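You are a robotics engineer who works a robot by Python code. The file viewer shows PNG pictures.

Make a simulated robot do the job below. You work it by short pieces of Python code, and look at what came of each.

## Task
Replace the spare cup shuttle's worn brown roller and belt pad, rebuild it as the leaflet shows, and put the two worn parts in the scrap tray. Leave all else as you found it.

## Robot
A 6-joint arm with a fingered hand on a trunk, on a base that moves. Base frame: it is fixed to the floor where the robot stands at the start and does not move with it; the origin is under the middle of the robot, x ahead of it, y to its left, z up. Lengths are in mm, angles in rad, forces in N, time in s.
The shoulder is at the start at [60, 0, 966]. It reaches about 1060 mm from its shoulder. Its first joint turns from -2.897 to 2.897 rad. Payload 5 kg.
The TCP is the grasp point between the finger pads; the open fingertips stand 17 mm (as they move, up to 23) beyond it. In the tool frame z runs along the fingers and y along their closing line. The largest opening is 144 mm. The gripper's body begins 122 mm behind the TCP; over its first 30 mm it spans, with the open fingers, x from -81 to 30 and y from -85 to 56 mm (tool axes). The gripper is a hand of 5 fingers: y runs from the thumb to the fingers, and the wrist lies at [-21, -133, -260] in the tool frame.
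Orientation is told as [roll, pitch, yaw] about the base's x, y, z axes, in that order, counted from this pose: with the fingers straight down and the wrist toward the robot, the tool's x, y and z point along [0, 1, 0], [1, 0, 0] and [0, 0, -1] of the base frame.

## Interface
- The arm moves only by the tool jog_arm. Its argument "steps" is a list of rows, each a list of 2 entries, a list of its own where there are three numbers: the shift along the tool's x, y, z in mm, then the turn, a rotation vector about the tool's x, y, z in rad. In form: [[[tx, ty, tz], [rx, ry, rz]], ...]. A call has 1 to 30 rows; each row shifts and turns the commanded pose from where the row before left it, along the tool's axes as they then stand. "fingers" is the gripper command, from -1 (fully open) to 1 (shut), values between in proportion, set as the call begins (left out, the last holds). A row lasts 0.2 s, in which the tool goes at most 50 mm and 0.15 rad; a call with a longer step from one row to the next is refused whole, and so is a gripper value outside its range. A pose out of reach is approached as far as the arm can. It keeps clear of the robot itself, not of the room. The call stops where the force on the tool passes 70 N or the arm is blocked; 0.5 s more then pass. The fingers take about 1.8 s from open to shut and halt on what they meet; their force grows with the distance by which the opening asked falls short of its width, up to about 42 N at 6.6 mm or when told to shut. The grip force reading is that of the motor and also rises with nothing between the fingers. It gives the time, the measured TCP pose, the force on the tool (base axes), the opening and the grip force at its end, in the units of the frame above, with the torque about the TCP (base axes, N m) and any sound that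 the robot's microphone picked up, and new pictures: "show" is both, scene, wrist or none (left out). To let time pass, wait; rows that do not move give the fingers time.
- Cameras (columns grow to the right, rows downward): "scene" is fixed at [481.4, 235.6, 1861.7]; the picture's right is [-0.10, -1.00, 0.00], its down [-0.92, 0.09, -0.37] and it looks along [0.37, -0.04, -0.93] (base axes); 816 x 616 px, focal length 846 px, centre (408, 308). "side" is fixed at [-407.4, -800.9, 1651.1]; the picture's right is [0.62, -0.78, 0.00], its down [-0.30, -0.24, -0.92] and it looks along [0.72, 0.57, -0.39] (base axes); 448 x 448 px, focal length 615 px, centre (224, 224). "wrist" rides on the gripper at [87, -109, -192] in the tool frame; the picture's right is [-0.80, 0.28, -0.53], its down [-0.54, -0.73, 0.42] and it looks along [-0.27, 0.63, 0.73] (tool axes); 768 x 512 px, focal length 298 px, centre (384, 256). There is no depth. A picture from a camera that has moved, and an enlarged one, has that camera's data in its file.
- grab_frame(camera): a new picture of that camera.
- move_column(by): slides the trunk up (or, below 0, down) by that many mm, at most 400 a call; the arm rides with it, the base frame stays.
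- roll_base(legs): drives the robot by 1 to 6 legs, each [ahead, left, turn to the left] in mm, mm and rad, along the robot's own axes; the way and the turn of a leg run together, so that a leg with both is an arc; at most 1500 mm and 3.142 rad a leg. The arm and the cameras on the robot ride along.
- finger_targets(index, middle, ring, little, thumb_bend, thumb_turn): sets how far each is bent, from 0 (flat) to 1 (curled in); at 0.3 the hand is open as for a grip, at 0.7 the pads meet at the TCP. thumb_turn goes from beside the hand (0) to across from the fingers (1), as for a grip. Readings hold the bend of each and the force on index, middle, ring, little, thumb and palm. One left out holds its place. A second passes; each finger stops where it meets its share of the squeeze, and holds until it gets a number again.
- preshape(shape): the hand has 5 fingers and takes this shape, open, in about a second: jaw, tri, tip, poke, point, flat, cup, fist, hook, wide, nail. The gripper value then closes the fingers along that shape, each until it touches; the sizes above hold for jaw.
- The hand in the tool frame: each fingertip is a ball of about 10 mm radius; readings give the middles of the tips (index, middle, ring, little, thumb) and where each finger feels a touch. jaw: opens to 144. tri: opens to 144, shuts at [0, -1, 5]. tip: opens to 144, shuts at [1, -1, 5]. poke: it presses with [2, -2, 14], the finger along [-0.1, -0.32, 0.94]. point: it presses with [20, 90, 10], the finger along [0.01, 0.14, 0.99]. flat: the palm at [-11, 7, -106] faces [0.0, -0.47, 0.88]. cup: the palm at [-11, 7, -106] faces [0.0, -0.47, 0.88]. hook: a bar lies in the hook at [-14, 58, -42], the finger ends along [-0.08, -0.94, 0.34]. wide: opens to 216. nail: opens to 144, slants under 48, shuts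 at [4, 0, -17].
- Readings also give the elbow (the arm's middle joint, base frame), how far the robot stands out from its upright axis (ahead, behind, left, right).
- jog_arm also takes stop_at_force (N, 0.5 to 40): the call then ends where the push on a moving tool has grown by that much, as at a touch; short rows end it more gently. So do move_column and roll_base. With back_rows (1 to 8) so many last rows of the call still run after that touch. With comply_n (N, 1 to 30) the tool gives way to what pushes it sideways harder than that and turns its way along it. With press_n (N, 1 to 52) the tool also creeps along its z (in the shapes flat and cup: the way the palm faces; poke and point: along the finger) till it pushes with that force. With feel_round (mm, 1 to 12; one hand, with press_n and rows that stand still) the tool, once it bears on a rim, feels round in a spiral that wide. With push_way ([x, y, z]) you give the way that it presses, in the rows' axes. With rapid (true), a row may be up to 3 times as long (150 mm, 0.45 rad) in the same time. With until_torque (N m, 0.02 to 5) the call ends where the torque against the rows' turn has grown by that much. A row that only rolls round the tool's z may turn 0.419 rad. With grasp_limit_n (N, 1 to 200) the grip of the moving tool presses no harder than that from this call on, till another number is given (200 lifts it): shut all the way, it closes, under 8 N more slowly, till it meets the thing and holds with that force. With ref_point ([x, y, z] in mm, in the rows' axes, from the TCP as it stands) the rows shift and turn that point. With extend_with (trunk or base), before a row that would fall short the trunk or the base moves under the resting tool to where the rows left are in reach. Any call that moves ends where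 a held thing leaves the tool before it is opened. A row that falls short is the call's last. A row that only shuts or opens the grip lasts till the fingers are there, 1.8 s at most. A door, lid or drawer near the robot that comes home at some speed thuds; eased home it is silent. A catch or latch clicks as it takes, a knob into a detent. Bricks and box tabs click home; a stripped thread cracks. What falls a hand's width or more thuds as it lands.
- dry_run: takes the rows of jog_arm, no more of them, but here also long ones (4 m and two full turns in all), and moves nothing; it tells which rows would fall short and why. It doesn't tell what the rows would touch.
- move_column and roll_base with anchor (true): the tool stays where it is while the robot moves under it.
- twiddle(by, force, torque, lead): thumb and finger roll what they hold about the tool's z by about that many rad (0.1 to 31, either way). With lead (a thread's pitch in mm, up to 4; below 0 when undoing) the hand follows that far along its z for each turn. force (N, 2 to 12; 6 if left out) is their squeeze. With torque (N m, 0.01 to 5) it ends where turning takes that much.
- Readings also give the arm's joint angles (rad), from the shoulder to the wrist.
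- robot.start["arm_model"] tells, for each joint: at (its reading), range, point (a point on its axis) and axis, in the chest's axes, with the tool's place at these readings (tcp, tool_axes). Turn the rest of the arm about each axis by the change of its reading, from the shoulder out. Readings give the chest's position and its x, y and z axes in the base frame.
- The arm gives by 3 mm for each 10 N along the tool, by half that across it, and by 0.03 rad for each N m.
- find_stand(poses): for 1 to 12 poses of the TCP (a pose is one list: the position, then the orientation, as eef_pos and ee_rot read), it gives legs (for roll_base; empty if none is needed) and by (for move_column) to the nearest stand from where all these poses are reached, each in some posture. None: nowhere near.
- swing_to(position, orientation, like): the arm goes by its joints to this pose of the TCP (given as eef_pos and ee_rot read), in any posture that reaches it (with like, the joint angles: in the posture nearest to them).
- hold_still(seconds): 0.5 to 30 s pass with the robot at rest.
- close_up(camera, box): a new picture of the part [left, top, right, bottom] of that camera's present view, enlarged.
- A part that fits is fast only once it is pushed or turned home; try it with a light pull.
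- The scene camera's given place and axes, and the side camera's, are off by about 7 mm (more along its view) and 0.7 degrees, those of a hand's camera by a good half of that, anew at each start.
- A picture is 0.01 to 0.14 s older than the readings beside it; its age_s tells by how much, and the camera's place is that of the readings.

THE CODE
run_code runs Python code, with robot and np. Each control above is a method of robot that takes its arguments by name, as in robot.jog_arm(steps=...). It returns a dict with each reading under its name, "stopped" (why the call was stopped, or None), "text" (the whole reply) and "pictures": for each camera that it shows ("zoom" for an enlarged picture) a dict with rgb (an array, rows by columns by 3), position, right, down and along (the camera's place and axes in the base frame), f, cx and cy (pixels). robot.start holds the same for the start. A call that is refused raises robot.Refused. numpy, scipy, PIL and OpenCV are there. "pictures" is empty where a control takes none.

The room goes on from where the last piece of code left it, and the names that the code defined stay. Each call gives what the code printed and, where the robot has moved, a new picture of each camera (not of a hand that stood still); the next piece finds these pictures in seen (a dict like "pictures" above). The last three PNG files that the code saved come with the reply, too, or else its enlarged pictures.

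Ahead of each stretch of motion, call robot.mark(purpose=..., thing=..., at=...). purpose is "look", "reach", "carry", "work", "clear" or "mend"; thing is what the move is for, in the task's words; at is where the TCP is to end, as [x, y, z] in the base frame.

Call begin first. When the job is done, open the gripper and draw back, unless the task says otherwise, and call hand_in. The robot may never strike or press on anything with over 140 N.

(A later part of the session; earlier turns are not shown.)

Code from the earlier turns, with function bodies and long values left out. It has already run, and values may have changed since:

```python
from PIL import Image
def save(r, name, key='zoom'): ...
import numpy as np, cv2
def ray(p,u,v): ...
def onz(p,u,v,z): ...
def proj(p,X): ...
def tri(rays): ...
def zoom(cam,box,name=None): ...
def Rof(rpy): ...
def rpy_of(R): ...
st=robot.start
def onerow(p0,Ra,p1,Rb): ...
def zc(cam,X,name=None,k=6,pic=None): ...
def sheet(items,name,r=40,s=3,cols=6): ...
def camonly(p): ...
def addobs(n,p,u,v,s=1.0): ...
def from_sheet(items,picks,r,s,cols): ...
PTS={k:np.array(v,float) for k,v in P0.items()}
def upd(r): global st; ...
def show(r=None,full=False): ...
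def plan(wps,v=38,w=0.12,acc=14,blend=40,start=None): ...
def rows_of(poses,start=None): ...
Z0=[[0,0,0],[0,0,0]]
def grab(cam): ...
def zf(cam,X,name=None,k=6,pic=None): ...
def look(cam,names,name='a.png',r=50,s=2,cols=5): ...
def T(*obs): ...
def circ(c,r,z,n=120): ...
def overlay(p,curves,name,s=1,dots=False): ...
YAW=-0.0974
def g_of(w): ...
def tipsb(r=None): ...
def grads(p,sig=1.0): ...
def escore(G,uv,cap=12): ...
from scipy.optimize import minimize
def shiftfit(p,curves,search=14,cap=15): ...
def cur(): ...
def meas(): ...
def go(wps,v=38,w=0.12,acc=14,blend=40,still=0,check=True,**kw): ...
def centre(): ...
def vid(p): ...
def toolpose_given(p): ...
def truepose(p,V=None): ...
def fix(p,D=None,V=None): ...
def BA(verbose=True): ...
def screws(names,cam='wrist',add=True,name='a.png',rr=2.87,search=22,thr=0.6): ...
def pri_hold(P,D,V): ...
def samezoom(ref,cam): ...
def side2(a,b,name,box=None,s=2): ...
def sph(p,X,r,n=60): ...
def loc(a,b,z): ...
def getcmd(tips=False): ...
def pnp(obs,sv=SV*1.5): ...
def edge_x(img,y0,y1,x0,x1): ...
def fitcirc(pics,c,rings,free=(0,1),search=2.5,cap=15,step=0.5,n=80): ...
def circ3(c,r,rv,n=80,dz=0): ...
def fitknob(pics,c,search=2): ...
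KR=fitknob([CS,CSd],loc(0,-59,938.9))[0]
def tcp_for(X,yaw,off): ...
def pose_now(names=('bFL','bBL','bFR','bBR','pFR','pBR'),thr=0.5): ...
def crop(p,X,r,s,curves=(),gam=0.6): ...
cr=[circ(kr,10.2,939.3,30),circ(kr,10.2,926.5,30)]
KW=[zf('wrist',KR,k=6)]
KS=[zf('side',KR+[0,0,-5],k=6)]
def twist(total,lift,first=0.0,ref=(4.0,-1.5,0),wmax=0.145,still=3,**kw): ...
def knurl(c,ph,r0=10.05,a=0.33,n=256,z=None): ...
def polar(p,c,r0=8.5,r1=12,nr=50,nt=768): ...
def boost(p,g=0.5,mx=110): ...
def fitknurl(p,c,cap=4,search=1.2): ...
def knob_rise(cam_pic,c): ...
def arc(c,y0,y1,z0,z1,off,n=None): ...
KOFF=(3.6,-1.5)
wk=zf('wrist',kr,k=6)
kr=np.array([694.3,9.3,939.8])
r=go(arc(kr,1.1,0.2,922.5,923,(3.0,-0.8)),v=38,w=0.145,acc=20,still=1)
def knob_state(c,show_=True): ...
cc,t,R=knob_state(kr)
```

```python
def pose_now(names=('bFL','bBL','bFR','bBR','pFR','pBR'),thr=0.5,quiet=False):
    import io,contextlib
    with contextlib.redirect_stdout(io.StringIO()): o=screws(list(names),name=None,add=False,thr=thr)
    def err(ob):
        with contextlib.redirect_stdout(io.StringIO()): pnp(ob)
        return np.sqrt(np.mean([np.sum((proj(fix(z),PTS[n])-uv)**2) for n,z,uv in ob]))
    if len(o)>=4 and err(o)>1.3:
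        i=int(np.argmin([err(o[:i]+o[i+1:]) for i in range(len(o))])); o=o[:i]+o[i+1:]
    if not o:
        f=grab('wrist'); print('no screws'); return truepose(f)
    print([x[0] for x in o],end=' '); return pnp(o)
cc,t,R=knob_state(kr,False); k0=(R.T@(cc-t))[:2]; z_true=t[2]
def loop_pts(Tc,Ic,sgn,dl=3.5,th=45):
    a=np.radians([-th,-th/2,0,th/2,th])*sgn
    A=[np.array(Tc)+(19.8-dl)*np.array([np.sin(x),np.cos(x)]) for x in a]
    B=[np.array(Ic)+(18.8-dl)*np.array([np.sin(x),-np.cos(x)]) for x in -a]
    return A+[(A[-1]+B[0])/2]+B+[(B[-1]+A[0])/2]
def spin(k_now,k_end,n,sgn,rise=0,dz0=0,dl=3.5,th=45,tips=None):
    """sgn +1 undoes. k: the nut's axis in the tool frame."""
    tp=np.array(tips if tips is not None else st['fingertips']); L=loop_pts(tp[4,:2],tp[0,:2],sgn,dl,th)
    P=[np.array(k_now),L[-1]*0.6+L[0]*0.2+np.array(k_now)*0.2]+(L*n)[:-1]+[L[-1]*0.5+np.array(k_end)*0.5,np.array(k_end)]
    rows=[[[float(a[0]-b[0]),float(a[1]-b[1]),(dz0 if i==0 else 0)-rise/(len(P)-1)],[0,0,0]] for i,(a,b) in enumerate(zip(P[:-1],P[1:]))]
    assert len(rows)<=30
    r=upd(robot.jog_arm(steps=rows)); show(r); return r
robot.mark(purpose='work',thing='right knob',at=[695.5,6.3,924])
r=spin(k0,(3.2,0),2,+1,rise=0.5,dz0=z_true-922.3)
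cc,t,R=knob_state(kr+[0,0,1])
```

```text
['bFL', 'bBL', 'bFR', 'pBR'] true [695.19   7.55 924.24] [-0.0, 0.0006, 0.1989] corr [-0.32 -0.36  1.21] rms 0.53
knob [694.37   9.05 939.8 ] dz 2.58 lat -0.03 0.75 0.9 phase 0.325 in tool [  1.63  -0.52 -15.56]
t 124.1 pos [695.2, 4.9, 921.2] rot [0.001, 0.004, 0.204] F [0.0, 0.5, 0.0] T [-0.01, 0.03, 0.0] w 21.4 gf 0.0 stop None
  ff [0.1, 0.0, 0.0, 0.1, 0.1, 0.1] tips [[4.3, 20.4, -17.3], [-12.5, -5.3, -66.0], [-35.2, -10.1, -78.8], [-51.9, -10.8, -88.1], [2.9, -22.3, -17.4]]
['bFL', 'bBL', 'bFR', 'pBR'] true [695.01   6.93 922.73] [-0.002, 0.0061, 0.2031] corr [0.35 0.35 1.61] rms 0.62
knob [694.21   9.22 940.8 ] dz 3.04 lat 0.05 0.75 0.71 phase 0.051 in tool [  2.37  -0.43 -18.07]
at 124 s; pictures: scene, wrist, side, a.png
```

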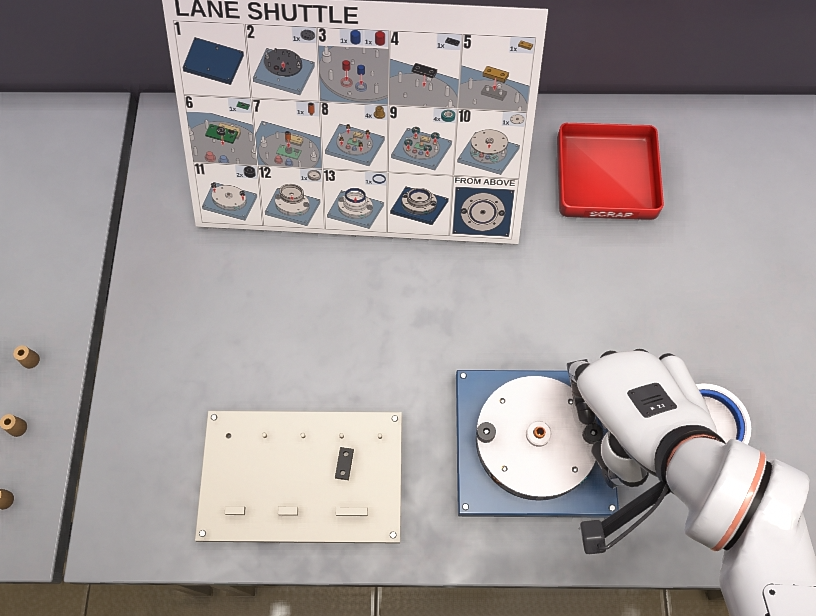

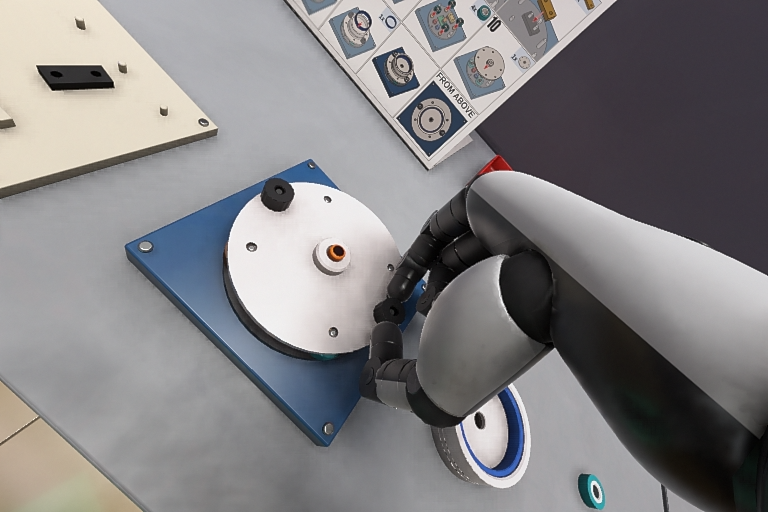

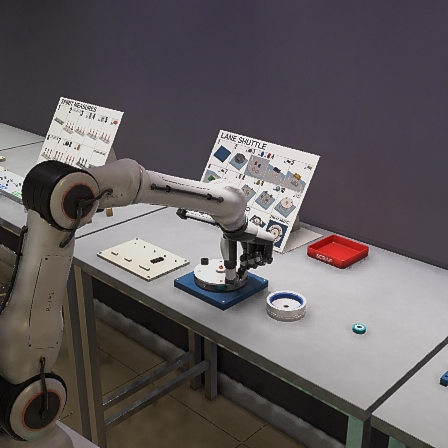

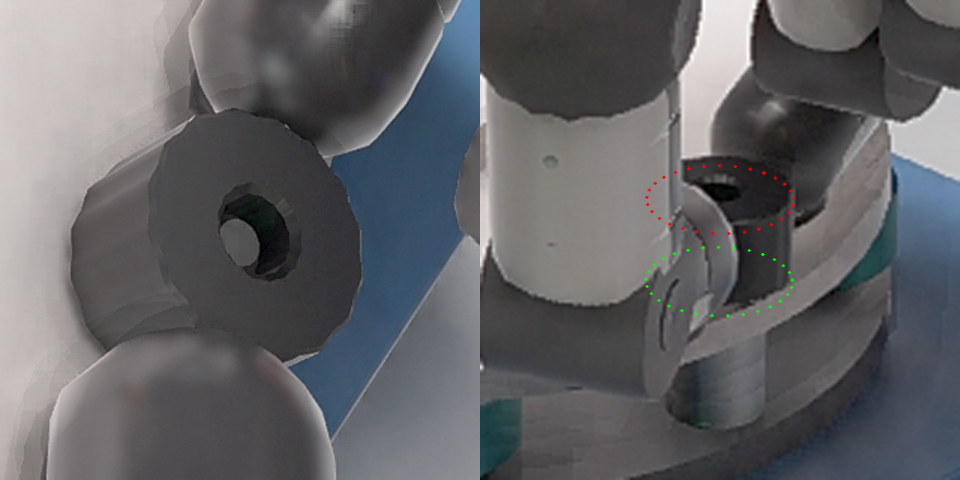

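```python
def loop_pts(Tc,Ic,sgn,dl=4.5,th=68,m=6):
    a=np.radians(np.linspace(-th,th,m))*sgn
    A=[np.array(Tc)+(19.8-dl)*np.array([np.sin(x),np.cos(x)]) for x in a]
    B=[np.array(Ic)+(18.8-dl)*np.array([np.sin(x),-np.cos(x)]) for x in -a]
    m1=A[-1]*0.35+B[0]*0.65; m2=B[-1]*0.35+A[0]*0.65
    m1[0]+=2.5*sgn; m2[0]-=2.5*sgn
    return A+[m1]+B+[m2]
def spin(k_now,k_end,n,sgn,rise=0,dz0=0,dl=4.5,th=68,tips=None):
    tp=np.array(tips if tips is not None else st['fingertips']); L=loop_pts(tp[4,:2],tp[0,:2],sgn,dl,th)
    P=[np.array(k_now),np.array([L[-1][0]*0.8,-3.0])]+(L*n)[:-1]+[np.array([L[-1][0]*0.6,2.0]),np.array(k_end)]
    rows=[[[float(a[0]-b[0]),float(a[1]-b[1]),(dz0 if i==0 else 0)-rise/(len(P)-1)],[0,0,0]] for i,(a,b) in enumerate(zip(P[:-1],P[1:]))]
    assert len(rows)<=30,len(rows)
    r=upd(robot.jog_arm(steps=rows)); show(r); return r
def nut(c,cams=('scene','wrist'),show_=True,zs=np.arange(-1.5,4,0.5)):
    t,R=pose_now(); pics=[boost(zf(cm,c,k=6)) for cm in cams]
    Gs=[grads(p) for p in pics]; Fs=[fix(p) for p in pics]
    def sc(x):
        return -np.mean([escore(G,proj(F,circ(x,r,x[2]+dz,n)),6)*w for G,F in zip(Gs,Fs) for r,dz,n,w in ((4.05,0,40,1),(3.2,-0.85,40,0.7),(10.1,-0.1,64,1))])
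    g=np.arange(-1.2,1.3,0.4); b=min((sc(c+[a,b,z]),a,b,z) for a in g for b in g for z in zs)
    x0=c+np.array(b[1:]); s=minimize(sc,x0,method='Nelder-Mead',options=dict(initial_simplex=np.vstack([x0,x0+0.3*np.eye(3)]),xatol=.02)); cc=s.x
    print('nut',cc,round(-s.fun,2),'in tool',R.T@(cc-t))
    if show_:
        ks=zf('side',cc,k=6)
        Image.fromarray(np.hstack([crop(pics[-1],cc-[0,0,3],160,1.5,[circ(cc,4.05,cc[2],16)],gam=1),crop(ks,cc-[0,0,8],80,3,[circ(cc,10.2,cc[2],30),circ(cc,10.2,926.5,30)])])).save('a.png')
    return cc,t,R
cc,t,R=nut(kr,show_=False); k0=(R.T@(cc-t))[:2]
TIPS=np.array([[3.9,21.5,-16.5],[0,0,0],[0,0,0],[0,0,0],[2.8,-22.5,-17.7]])
r=spin(k0,(3.2,-0.5),2,+1,rise=0.8,tips=TIPS)
cc,t,R=nut(cc+[0,0,0.5])
```

```text
['bFL', 'bBL', 'bFR', 'pBR'] true [695.04   6.97 922.28] [-0.0006, 0.0057, 0.2027] corr [0.38 0.39 1.16] rms 0.32
nut [693.97   9.35 940.69] 0.64 in tool [  2.54  -0.67 -18.41]
t 130.6 pos [695.3, 4.4, 920.9] rot [0.001, 0.004, 0.204] F [0.8, 1.2, -0.5] T [-0.02, 0.02, 0.0] w 21.5 gf 0.1 stop None
  ff [1.2, 0.0, 0.0, 0.1, 0.0, 0.1] tips [[3.7, 18.8, -16.7], [-12.5, -5.3, -66.0], [-35.2, -10.1, -78.8], [-51.9, -10.8, -88.1], [2.6, -23.3, -17.0]]
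['bFL', 'bBL', 'bFR', 'pBR'] true [695.21   6.36 922.23] [-0.0006, 0.0077, 0.2032] corr [0.51 0.23 1.44] rms 0.32
nut [693.81   9.36 942.28] 0.64 in tool [  3.21  -0.93 -20.04]
at 131 s; pictures: scene, wrist, side, a.png
```

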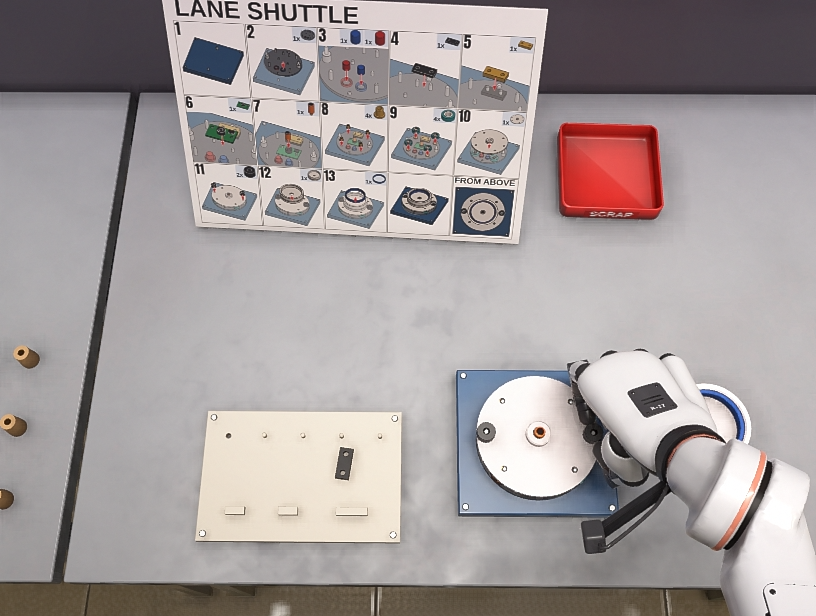

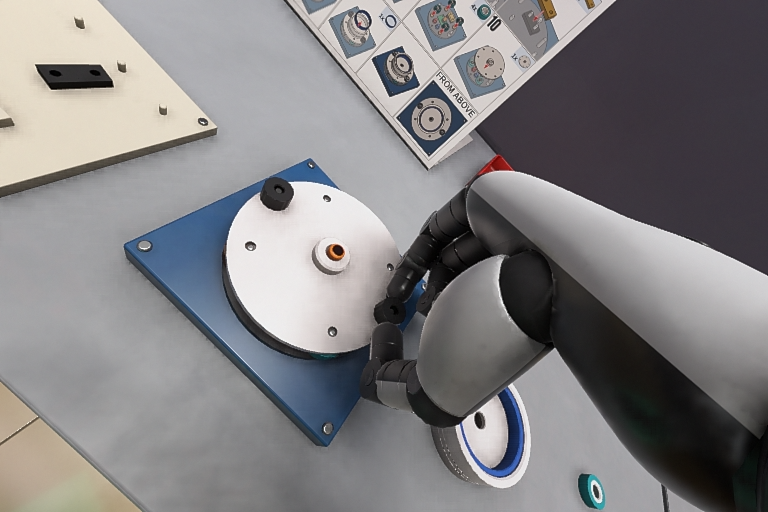

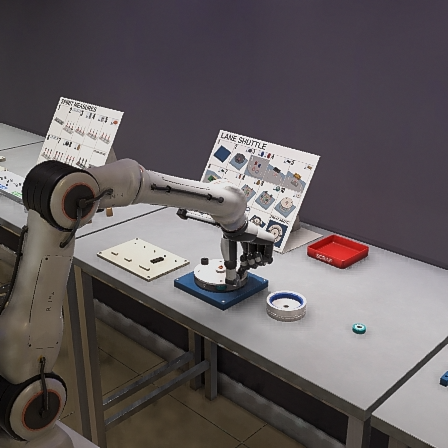

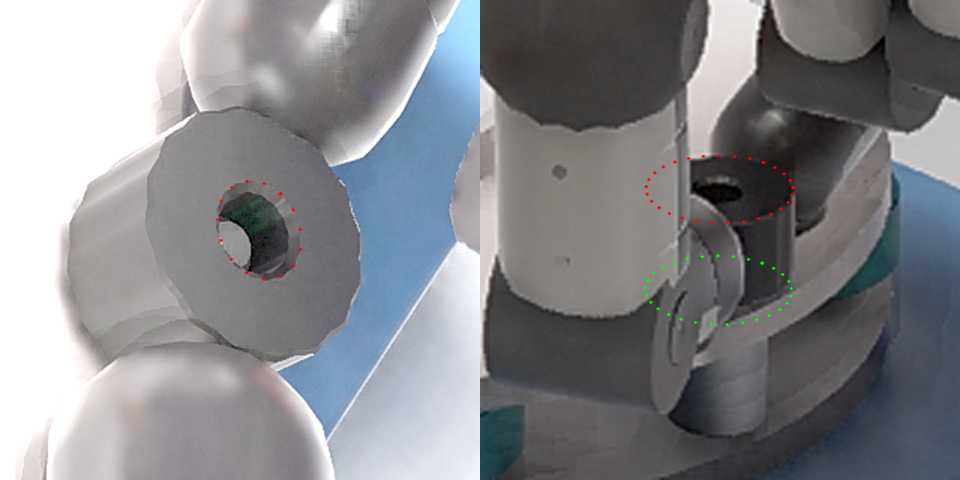

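```python
TIPS=np.array([[3.8,20.5,-16.5],[0,0,0],[0,0,0],[0,0,0],[2.7,-22.8,-17.5]])
for i in range(2):
    k0=(R.T@(cc-t))[:2]; z0=cc[2]
    r=spin(k0,(3.2,-1.2),2,+1,rise=1.6,tips=TIPS)
    cc,t,R=nut(cc+[0,0,0.5])
    if cc[2]-z0<0.8 or r['stopped']: break
```

```text
t 137.1 pos [693.7, 6.3, 923.0] rot [0.001, 0.006, 0.206] F [1.3, 2.0, -0.8] T [-0.05, 0.05, 0.02] w 22.1 gf 0.1 stop None
  ff [2.6, 0.0, 0.0, 0.0, 0.0, 0.0] tips [[3.7, 18.8, -16.7], [-12.5, -5.3, -66.0], [-35.2, -10.1, -78.8], [-51.9, -10.8, -88.1], [2.6, -23.3, -17.0]]
['bFL', 'bBL', 'bFR', 'bBR', 'pBR'] true [694.38   6.09 924.7 ] [-0.0008, 0.0077, 0.2041] corr [-0.55  0.32  1.19] rms 0.55
nut [694.04   8.97 943.55] 0.63 in tool [  2.87   0.11 -18.85]
t 143.6 pos [696.2, 3.1, 928.2] rot [0.001, 0.004, 0.204] F [-0.2, -0.9, 0.1] T [-0.01, -0.02, 0.02] w 22.8 gf 0.0 stop None
  ff [0.0, 0.0, 0.0, 0.0, 0.0, 0.1] tips [[3.9, 21.0, -16.3], [-12.5, -5.3, -66.0], [-35.2, -10.1, -78.8], [-51.9, -10.8, -88.1], [2.6, -23.3, -17.0]]
['bFL', 'bBL', 'bFR', 'bBR', 'pBR'] true [695.7    4.35 929.37] [0.0001, 0.0076, 0.2031] corr [ 0.34 -0.94  0.98] rms 0.34
nut [693.77   8.99 944.06] 0.65 in tool [  4.94  -1.06 -14.69]
at 144 s; pictures: scene, wrist, side, a.png
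```

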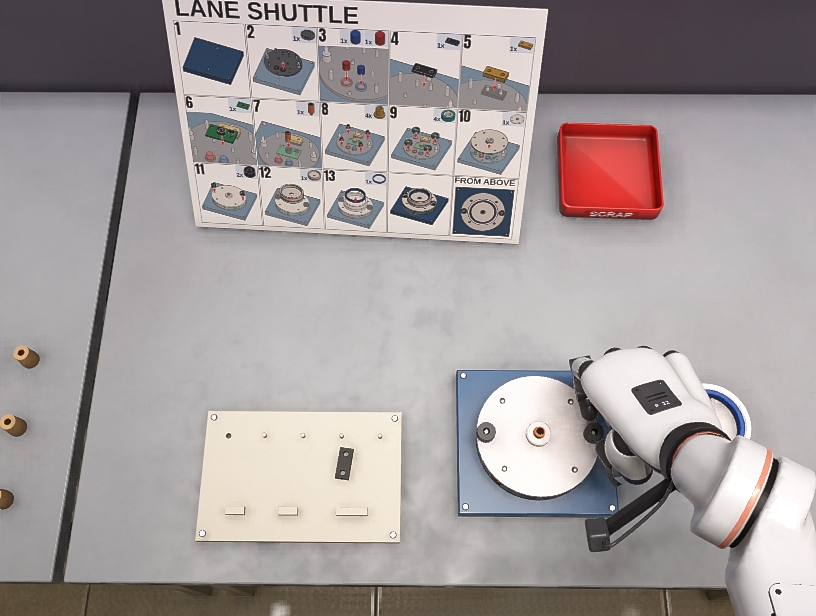

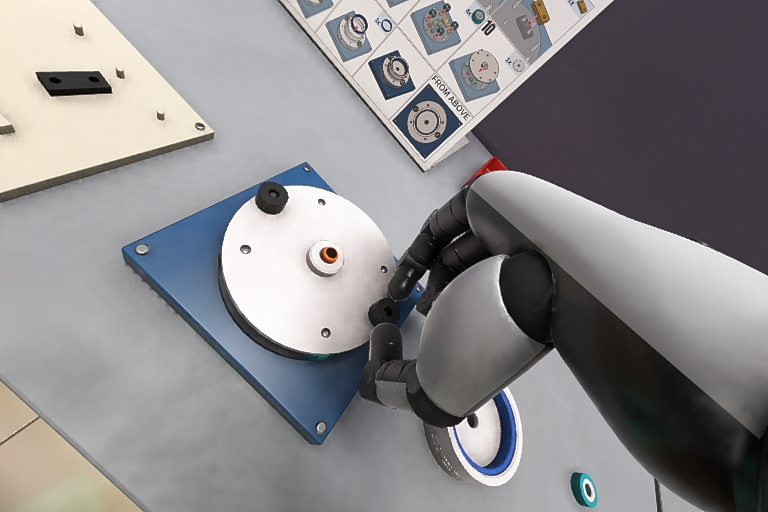

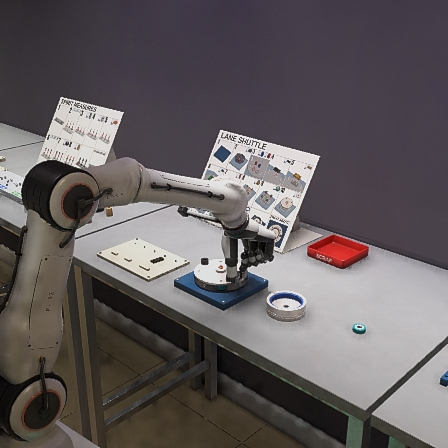

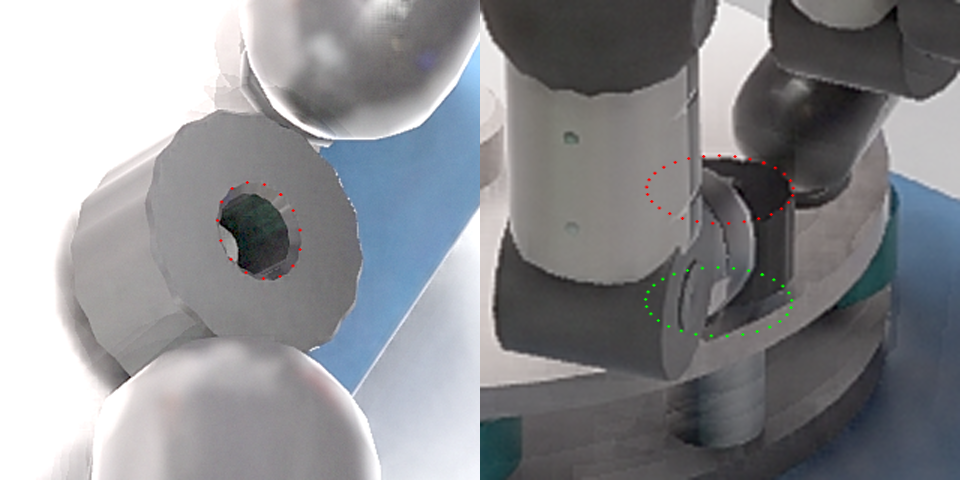

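```python
pc,Rc=getcmd(); print(pc,np.round(rpy_of(Rc),4).tolist()); print(st['text'])
```

```text
[697.15   4.2  927.  ] [-0.0001, 0.0, 0.2002]
time_s: 143.6
eef_pos: [696.2, 3.1, 928.2]
ee_rot: [0.001, 0.004, 0.204]
force: [-0.2, -0.9, 0.1]
ft_torque: [-0.01, -0.02, 0.02]
gripper_width: 22.8
grip_force: 0.0
shape: nail
bend: [0.72, 0.93, 0.95, 0.96, 0.49, 1.0]
finger forces: [0.0, 0.0, 0.0, 0.0, 0.0, 0.1]
fingertips: [[3.9, 21.0, -16.3], [-12.5, -5.3, -66.0], [-35.2, -10.1, -78.8], [-51.9, -10.8, -88.1], [2.6, -23.3, -17.0]]
joint angles: [0.087, 0.218, 0.0, 1.726, 0.133, 0.695, -0.672]
elbow: [172.6, -11.9, 1299.6]
joints allow a turn about the tool's z of: [2.443, -1.745]
trunk travel left (down, up): [-375.0, 215.0]
robot x, y, heading: [-0.6, 1.4, 0.001]
stands out: [775.0, 319.0, 319.0, 319.0]
chest position: [1.7, 1.8, 967.8]
chest axes: [[1.0, -0.0001, -0.0011], [0.0001, 1.0, -0.0003], [0.0011, 0.0003, 1.0]]
at 144 s; pictures: scene, wrist, side
```

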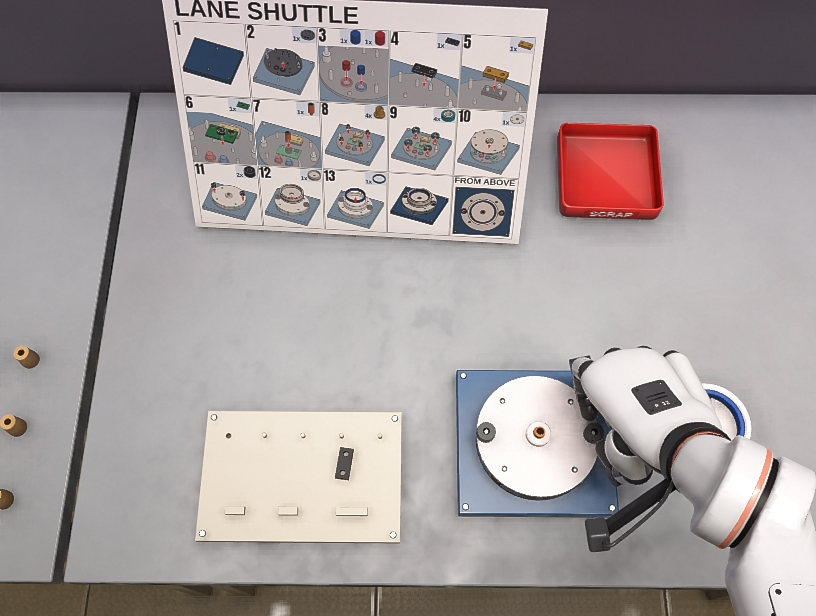

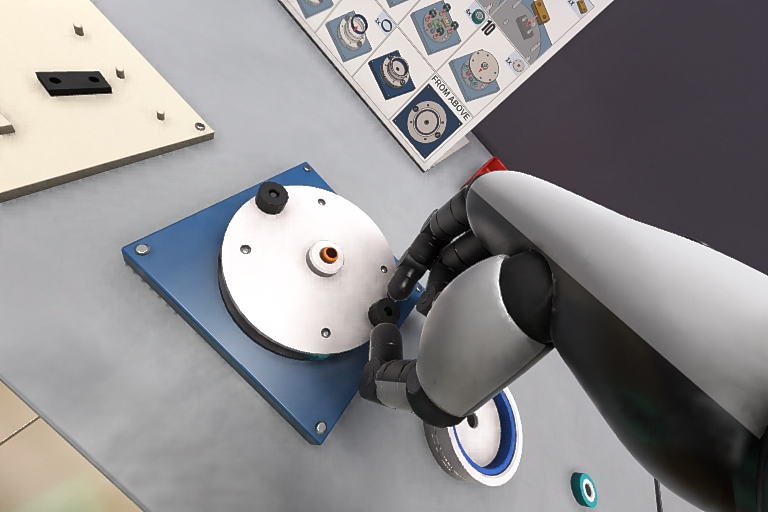

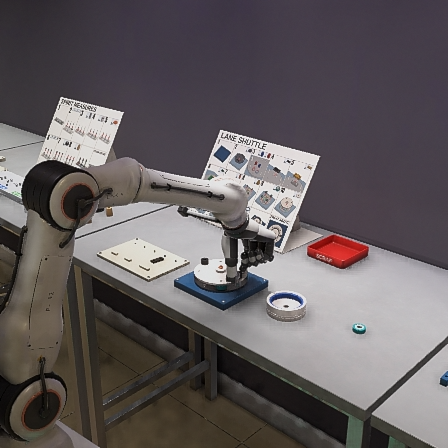

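```python
def spin(c,yaw,z0,z1,n,sgn,dl=4.5,th=68,tips=None,k_end=(3.2,-1.2),**kw):
    tp=np.array(tips if tips is not None else TIPS); L=loop_pts(tp[4,:2],tp[0,:2],sgn,dl,th)
    P=[np.array([L[-1][0]*0.8,-3.0])]+(L*n)[:-1]+[np.array([L[-1][0]*0.6,2.0]),np.array(k_end)]
    Ry=Rof([0,0,yaw]); poses=[]
    for i,k in enumerate(P):
        q=tcp_for(c,yaw,k); q[2]=z0+(z1-z0)*i/(len(P)-1); poses.append((q,Ry))
    rows=rows_of(poses,start=getcmd())
    r=upd(robot.jog_arm(steps=rows,**kw)); show(r); return r
axR=np.array([694.1,9.0,0])
r=spin(axR,0.2,922.8,924.2,2,+1)
cc,t,R=nut(cc+[0,0,0.5])
```

```text
t 150.0 pos [696.5, 6.2, 923.5] rot [0.001, 0.004, 0.204] F [-0.5, 0.1, -0.1] T [0.05, 0.01, -0.01] w 21.4 gf 0.1 stop None
  ff [0.0, 0.0, 0.0, 0.0, 0.3, 0.0] tips [[3.9, 21.0, -16.3], [-12.5, -5.3, -66.0], [-35.2, -10.1, -78.8], [-51.9, -10.8, -88.1], [3.6, -22.7, -16.1]]
['bFL', 'bBL', 'bFR', 'bBR', 'pBR'] true [696.57   6.6  924.67] [-0.0009, 0.0068, 0.2031] corr [0.11 0.01 1.26] rms 0.44
nut [693.68   9.36 944.19] 0.65 in tool [  3.27  -2.4  -19.51]
at 150 s; pictures: scene, wrist, side, a.png
```

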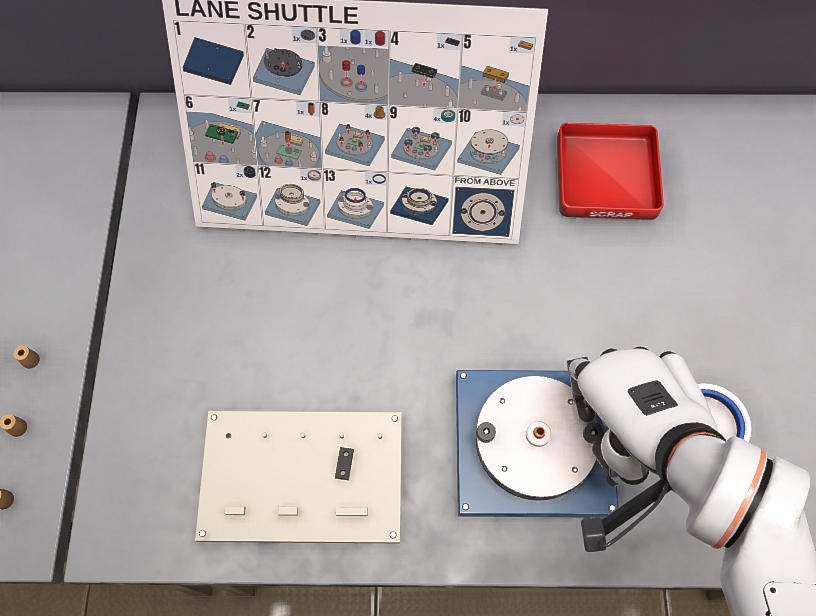

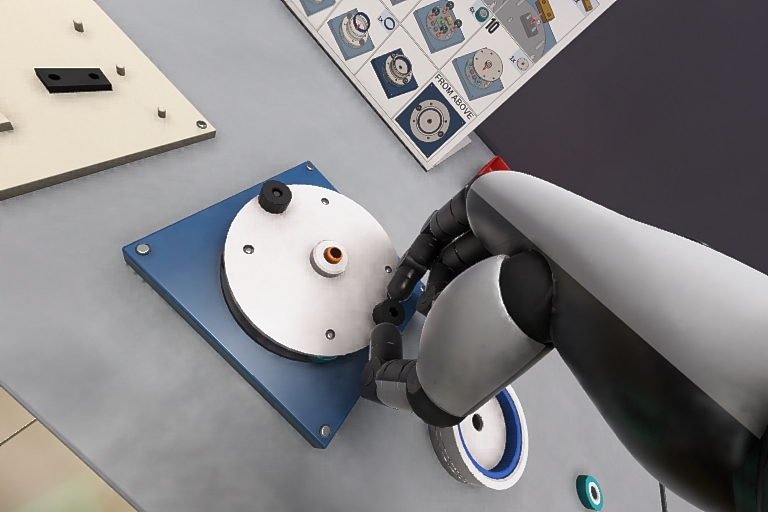

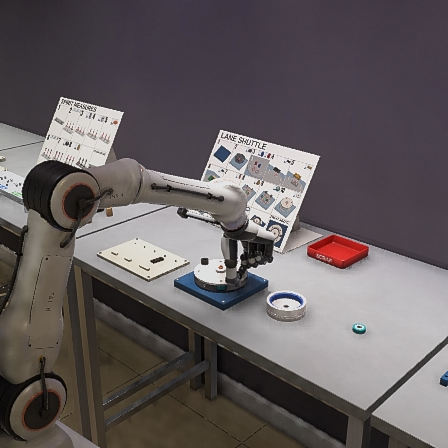

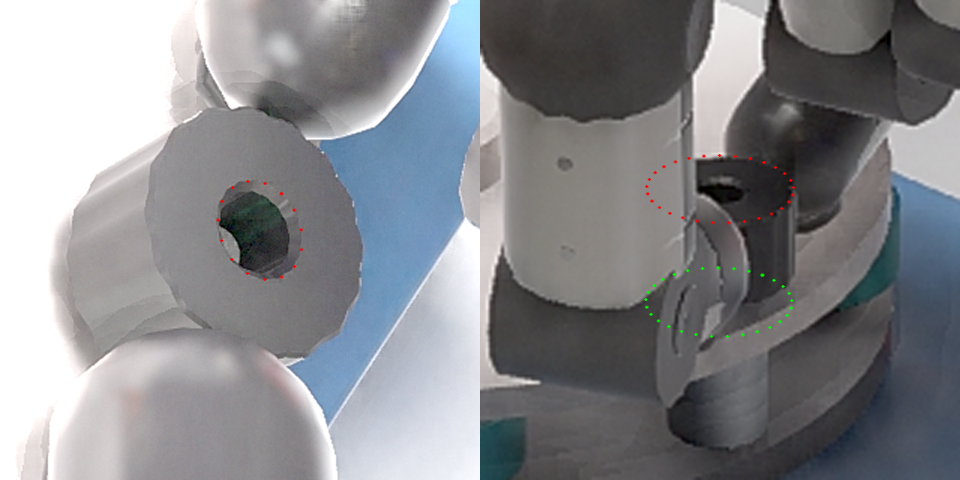

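```python
r=upd(robot.jog_arm(steps=[[[0,-0.8,-0.3],[0,0,0]]]+[Z0]*4,fingers=1,grasp_limit_n=8)); show(r); print(r.get('touch'))
cc,t,R=nut(cc,show_=False); KR_FREE=dict(cc=cc,t=t,R=R,cmd=getcmd())
robot.mark(purpose='carry',thing='right knob',at=[822,-12,878])
r=upd(robot.jog_arm(steps=[[[0,0,-2],[0,0,0]]]+[[[0,0,-4],[0,0,0]]]*3,stop_at_force=3)); show(r); print(r.get('touch'))
cc2,t,R=nut(cc+[0,0,13],zs=np.arange(-3,3,0.5))
```

```text
t 151.9 pos [695.9, 5.5, 923.8] rot [0.001, 0.002, 0.204] F [0.0, -0.1, -0.4] T [0.0, 0.0, 0.01] w 15.3 gf 6.8 stop None
  ff [5.0, 0.0, 0.0, 0.0, 5.1, 0.0] tips [[4.2, 17.6, -16.6], [-13.3, -2.6, -83.3], [-35.6, -7.0, -91.4], [-52.1, -8.3, -100.1], [4.1, -19.9, -18.0]]
[[3.2, 10.1, -16.2], None, None, None, [3.7, -11.5, -18.0]]
['bFL', 'bBL', 'bFR', 'bBR', 'pBR'] true [695.6    5.75 925.14] [-0.0018, 0.0059, 0.2025] corr [ 0.33 -0.1  -0.13] rms 0.33
nut [693.93   9.25 944.25] 0.63 in tool [  3.73  -1.05 -19.12]
t 153.1 pos [696.5, 5.4, 926.2] rot [0.001, 0.002, 0.204] F [-0.4, 0.0, -0.8] T [0.0, 0.01, -0.02] w 13.3 gf 7.4 stop stopped in row 4: the force on the tool changed by as much as was asked; the commanded pose now lies on the row's line, as far along as the tool got
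  ff [5.8, 0.0, 0.1, 0.0, 6.1, 0.0] tips [[4.2, 15.9, -16.3], [-13.3, -2.6, -83.3], [-36.5, -5.4, -93.3], [-52.1, -8.3, -100.1], [2.5, -17.6, -17.7]]
[[2.9, 10.0, -10.8], None, None, None, [1.3, -10.2, -12.3]]
['bFL', 'bBL', 'bFR', 'bBR', 'pBR'] true [695.89   6.25 927.75] [-0.002, 0.0059, 0.2024] corr [-0.3  -0.93  0.54] rms 0.35
nut [693.52   8.91 954.32] 0.26 in tool [  3.03  -1.94 -26.57]
at 153 s; pictures: scene, wrist, side, a.png
```

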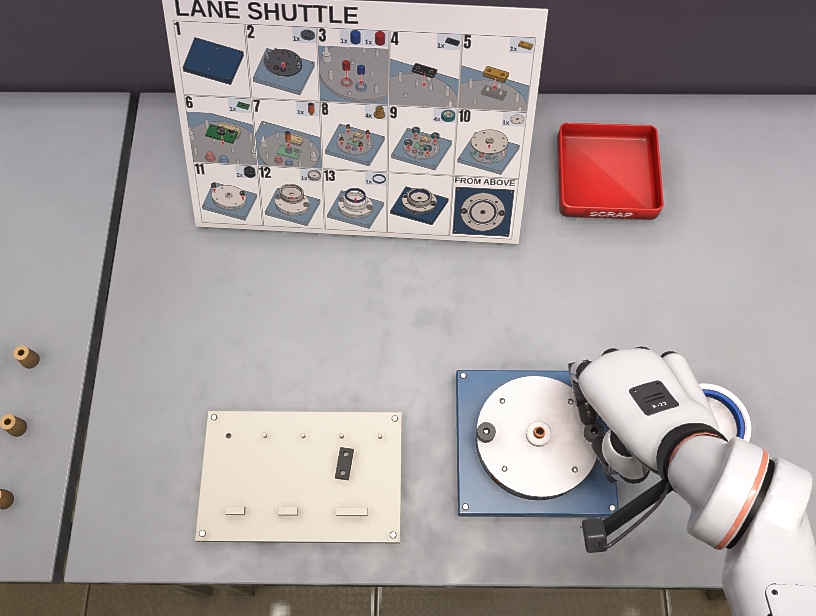

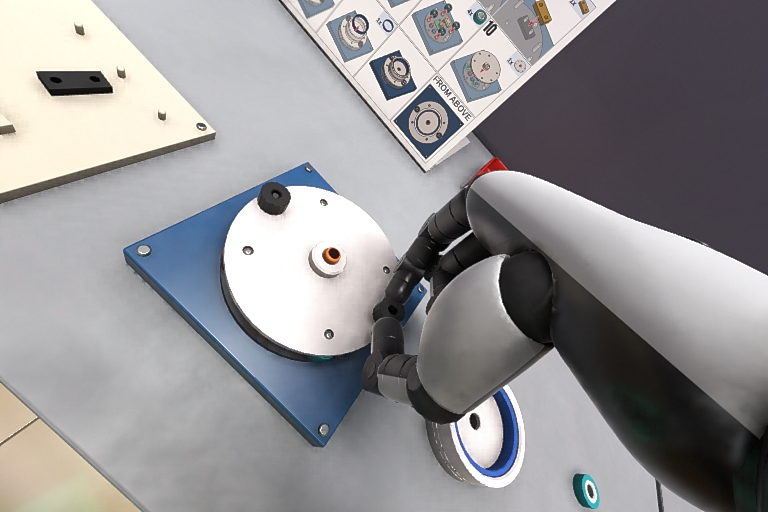

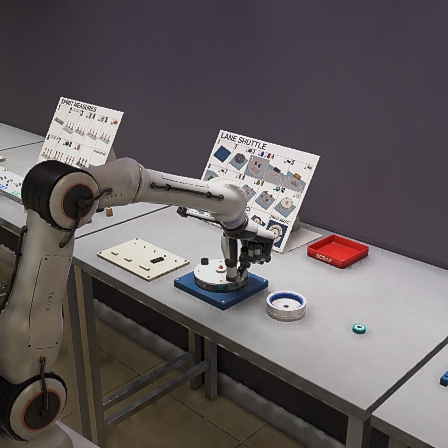

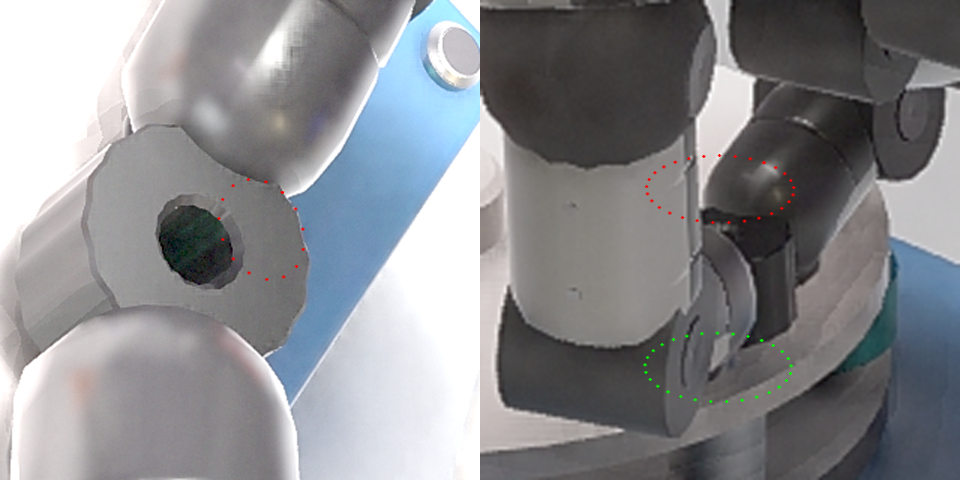

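```python
def fitdisc(pics,c,rings,rv0=(0,0),span=(1.5,1.5,3),tspan=0.25,cap=6,nstart=1500,seed=0,nopt=12):
    Gs=[grads(p) for p in pics]; Fs=[fix(p) for p in pics]; rng=np.random.default_rng(seed)
    def sc(x): return -np.mean([escore(G,proj(F,circ3(x[:3],r,x[3:]/10,n,dz)),cap)*w for G,F in zip(Gs,Fs) for r,dz,n,w in rings])
    X=np.concatenate([c,np.array(rv0)*10])+rng.uniform(-1,1,(nstart,5))*np.array(list(span)+[tspan*10]*2)
    v=[sc(x) for x in X]; best=None
    for i in np.argsort(v)[:nopt]:
        s=minimize(sc,X[i],method='Nelder-Mead',options=dict(initial_simplex=np.vstack([X[i],X[i]+0.4*np.eye(5)]),xatol=.02,fatol=1e-4))
        if best is None or s.fun<best.fun: best=s
    return best.x[:3],best.x[3:]/10,-best.fun
c0=np.array([694,9.2,946.])
pw_,ps_,pd_=boost(zf('wrist',c0)),boost(zf('scene',c0)),boost(zf('side',c0))
NR=((4.05,0,40,1),(3.2,-0.85,40,0.8),(9.95,0,64,1))
c1,rv,s=fitdisc([pw_,ps_],c0,NR,span=(2.5,2.5,3)); print(c1,np.round(rv,3),s,'tool',R.T@(c1-t), R.T@np.array([rv[0],rv[1],0]))
cv=[circ3(c1,4.05,rv,20),circ3(c1,10,rv,30),circ3(c1,10,rv,30,-12.5)]
Image.fromarray(np.hstack([crop(pw_,c1-[0,0,3],140,1.5,cv,gam=1),crop(ps_,c1,105,2,cv,gam=1),crop(pd_,c1-[0,0,6],60,3.5,cv,gam=1)])).save('a.png')
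print(getcmd()[0])
```

```text
[694.23  10.12 946.62] [-0.12 -0.  ] 0.6840116065084542 tool [  4.08  -0.96 -18.88] [ 0.02 -0.12  0.  ]
[695.2    5.65 926.  ]
at 153 s; pictures: scene, wrist, side, a.png
```

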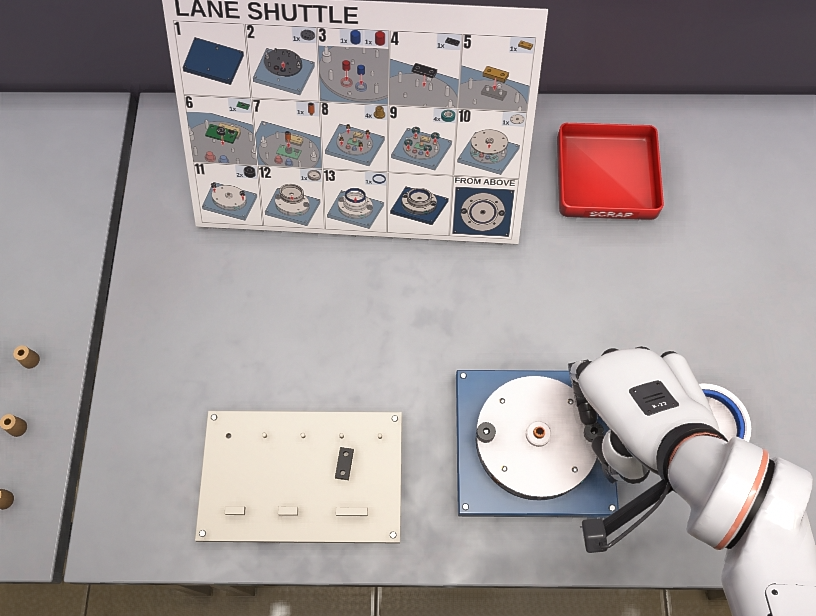

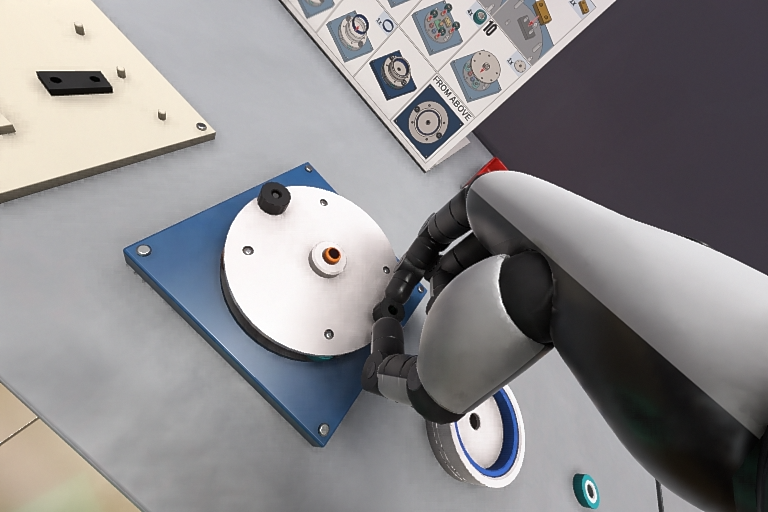

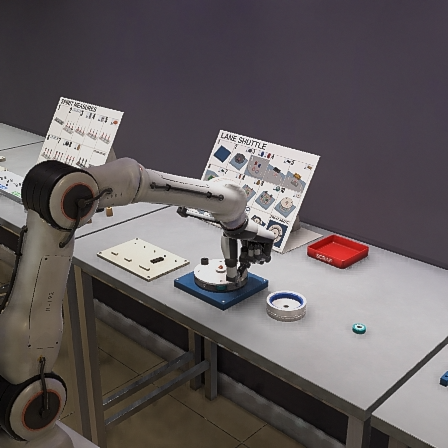

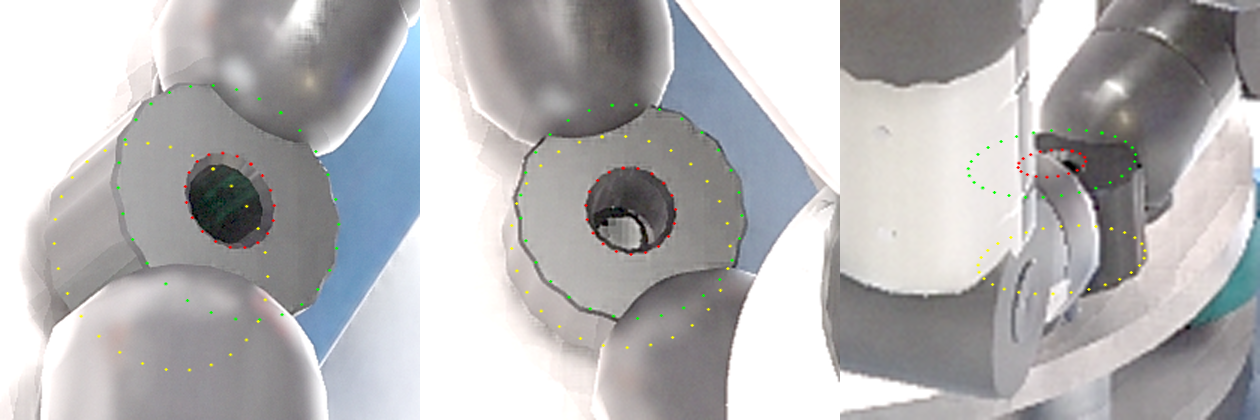

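```python
r=upd(robot.jog_arm(steps=[[[0.2,0,-1.5],[0,0,-0.04]]]*2+[[[0,0,-2],[0,0,-0.04]]]*3,stop_at_force=4,ref_point=[3.7,-1,0])); show(r); print(r.get('touch'))
t,R=pose_now(); c0=t+R@np.array([4,-1,-18.9])
pw_,ps_,pd_=boost(zf('wrist',c0)),boost(zf('scene',c0)),boost(zf('side',c0))
c1,rv,s=fitdisc([pw_,ps_],c0,NR,span=(2,2,2),nstart=600,nopt=6); print(c1,np.round(rv,3),s,'tool',R.T@(c1-t), R.T@np.array([rv[0],rv[1],0]))
cv=[circ3(c1,4.05,rv,20),circ3(c1,10,rv,30),circ3(c1,10,rv,30,-12.5)]
Image.fromarray(np.hstack([crop(pw_,c1-[0,0,3],140,1.5,cv,gam=1),crop(ps_,c1,105,2,cv,gam=1),crop(pd_,c1-[0,0,10],60,3.5,cv,gam=1)])).save('a.png')
```

```text
t 154.6 pos [696.6, 5.9, 936.0] rot [0.002, 0.0, 0.4] F [0.1, 0.5, -0.2] T [0.05, 0.01, 0.01] w 13.3 gf 8.2 stop None
  ff [6.0, 0.0, 0.0, 0.2, 6.0, 0.1] tips [[4.2, 15.9, -16.3], [-13.3, -2.6, -83.3], [-36.5, -5.4, -93.3], [-52.1, -8.3, -100.1], [2.5, -17.6, -17.7]]
[[3.0, 9.2, -10.8], None, None, None, [2.4, -10.7, -11.7]]
['bFL', 'bBL', 'bFR', 'bBR', 'pFR', 'pBR'] true [695.86   7.53 936.27] [0.0005, 0.0023, 0.4002] corr [-0.97 -0.64  1.1 ] rms 1.11
[693.81  11.03 954.66] [-0.12 -0.04] 0.6966266356571625 tool [  4.04  -0.57 -18.38] [ 0.01 -0.13  0.  ]
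at 155 s; pictures: scene, wrist, side, a.png
```

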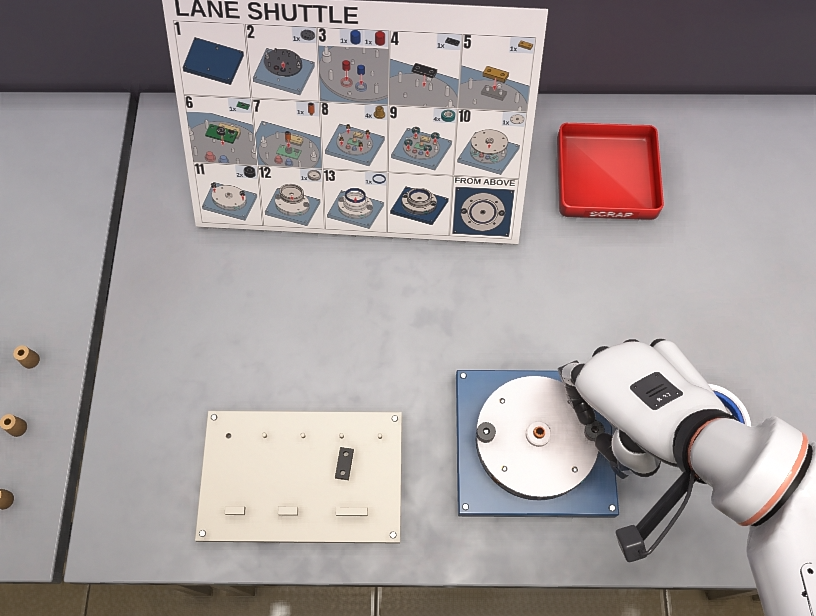

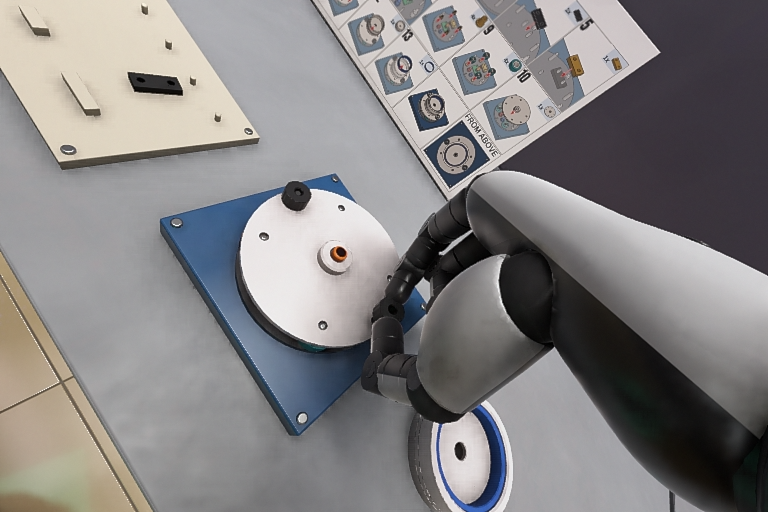

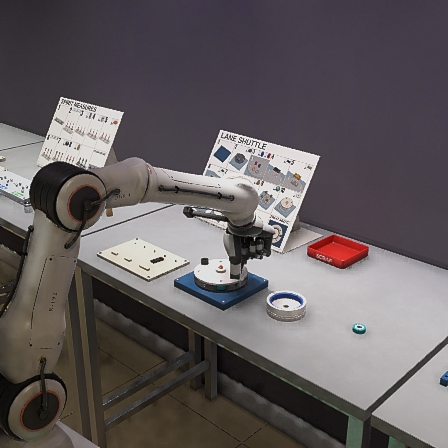

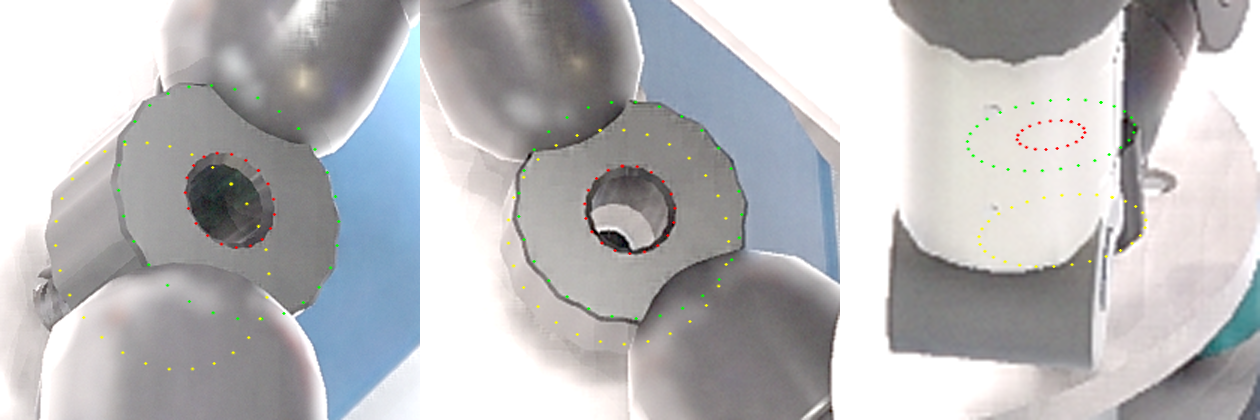

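```python
PR=np.array([862,-35.,0]); tg=tcp_for(PR,YAW,(4,-0.8))
robot.mark(purpose='carry',thing='right thumb nut',at=[tg[0],tg[1],877])
r=go([([700,5,960],[0,0,0.35]),([tg[0],tg[1],945],[0,0,YAW]),([tg[0],tg[1],885],[0,0,YAW])],v=35,acc=10,blend=30)
r=upd(robot.jog_arm(steps=[[[0,0,2.5],[0,0,0]]]+[[[0,0,1.5],[0,0,0]]]*8,stop_at_force=2)); show(r); print(r.get('touch'))
wk=zf('wrist',[PR[0],PR[1],892],'a.png',k=5)
```

```text
t 157.2 pos [861.1, -39.7, 883.8] rot [0.001, 0.002, -0.096] F [-0.8, 0.9, -0.4] T [-0.02, -0.01, -0.01] w 13.3 gf 7.6 stop None
  ff [6.1, 0.1, 0.0, 0.0, 6.1, 0.0] tips [[4.2, 15.9, -16.3], [-13.3, -2.6, -83.3], [-36.5, -5.4, -93.3], [-52.1, -8.3, -100.1], [2.5, -17.6, -17.7]]
t 159.4 pos [862.2, -38.5, 873.5] rot [0.001, 0.002, -0.096] F [0.0, -0.4, 1.4] T [0.01, 0.01, 0.01] w 13.3 gf 7.6 stop stopped in row 9: the force on the tool changed by as much as was asked; the commanded pose now lies on the row's line, as far along as the tool got
  ff [6.3, 0.0, 0.0, 0.0, 6.2, 0.0] tips [[4.2, 15.9, -16.3], [-13.3, -2.6, -83.3], [-36.5, -5.4, -93.3], [-52.1, -8.3, -100.1], [2.5, -17.6, -17.7]]
[[2.7, 10.4, -10.4], None, None, None, [1.8, -10.0, -12.3]]
at 159 s; pictures: scene, wrist, side, a.png
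```

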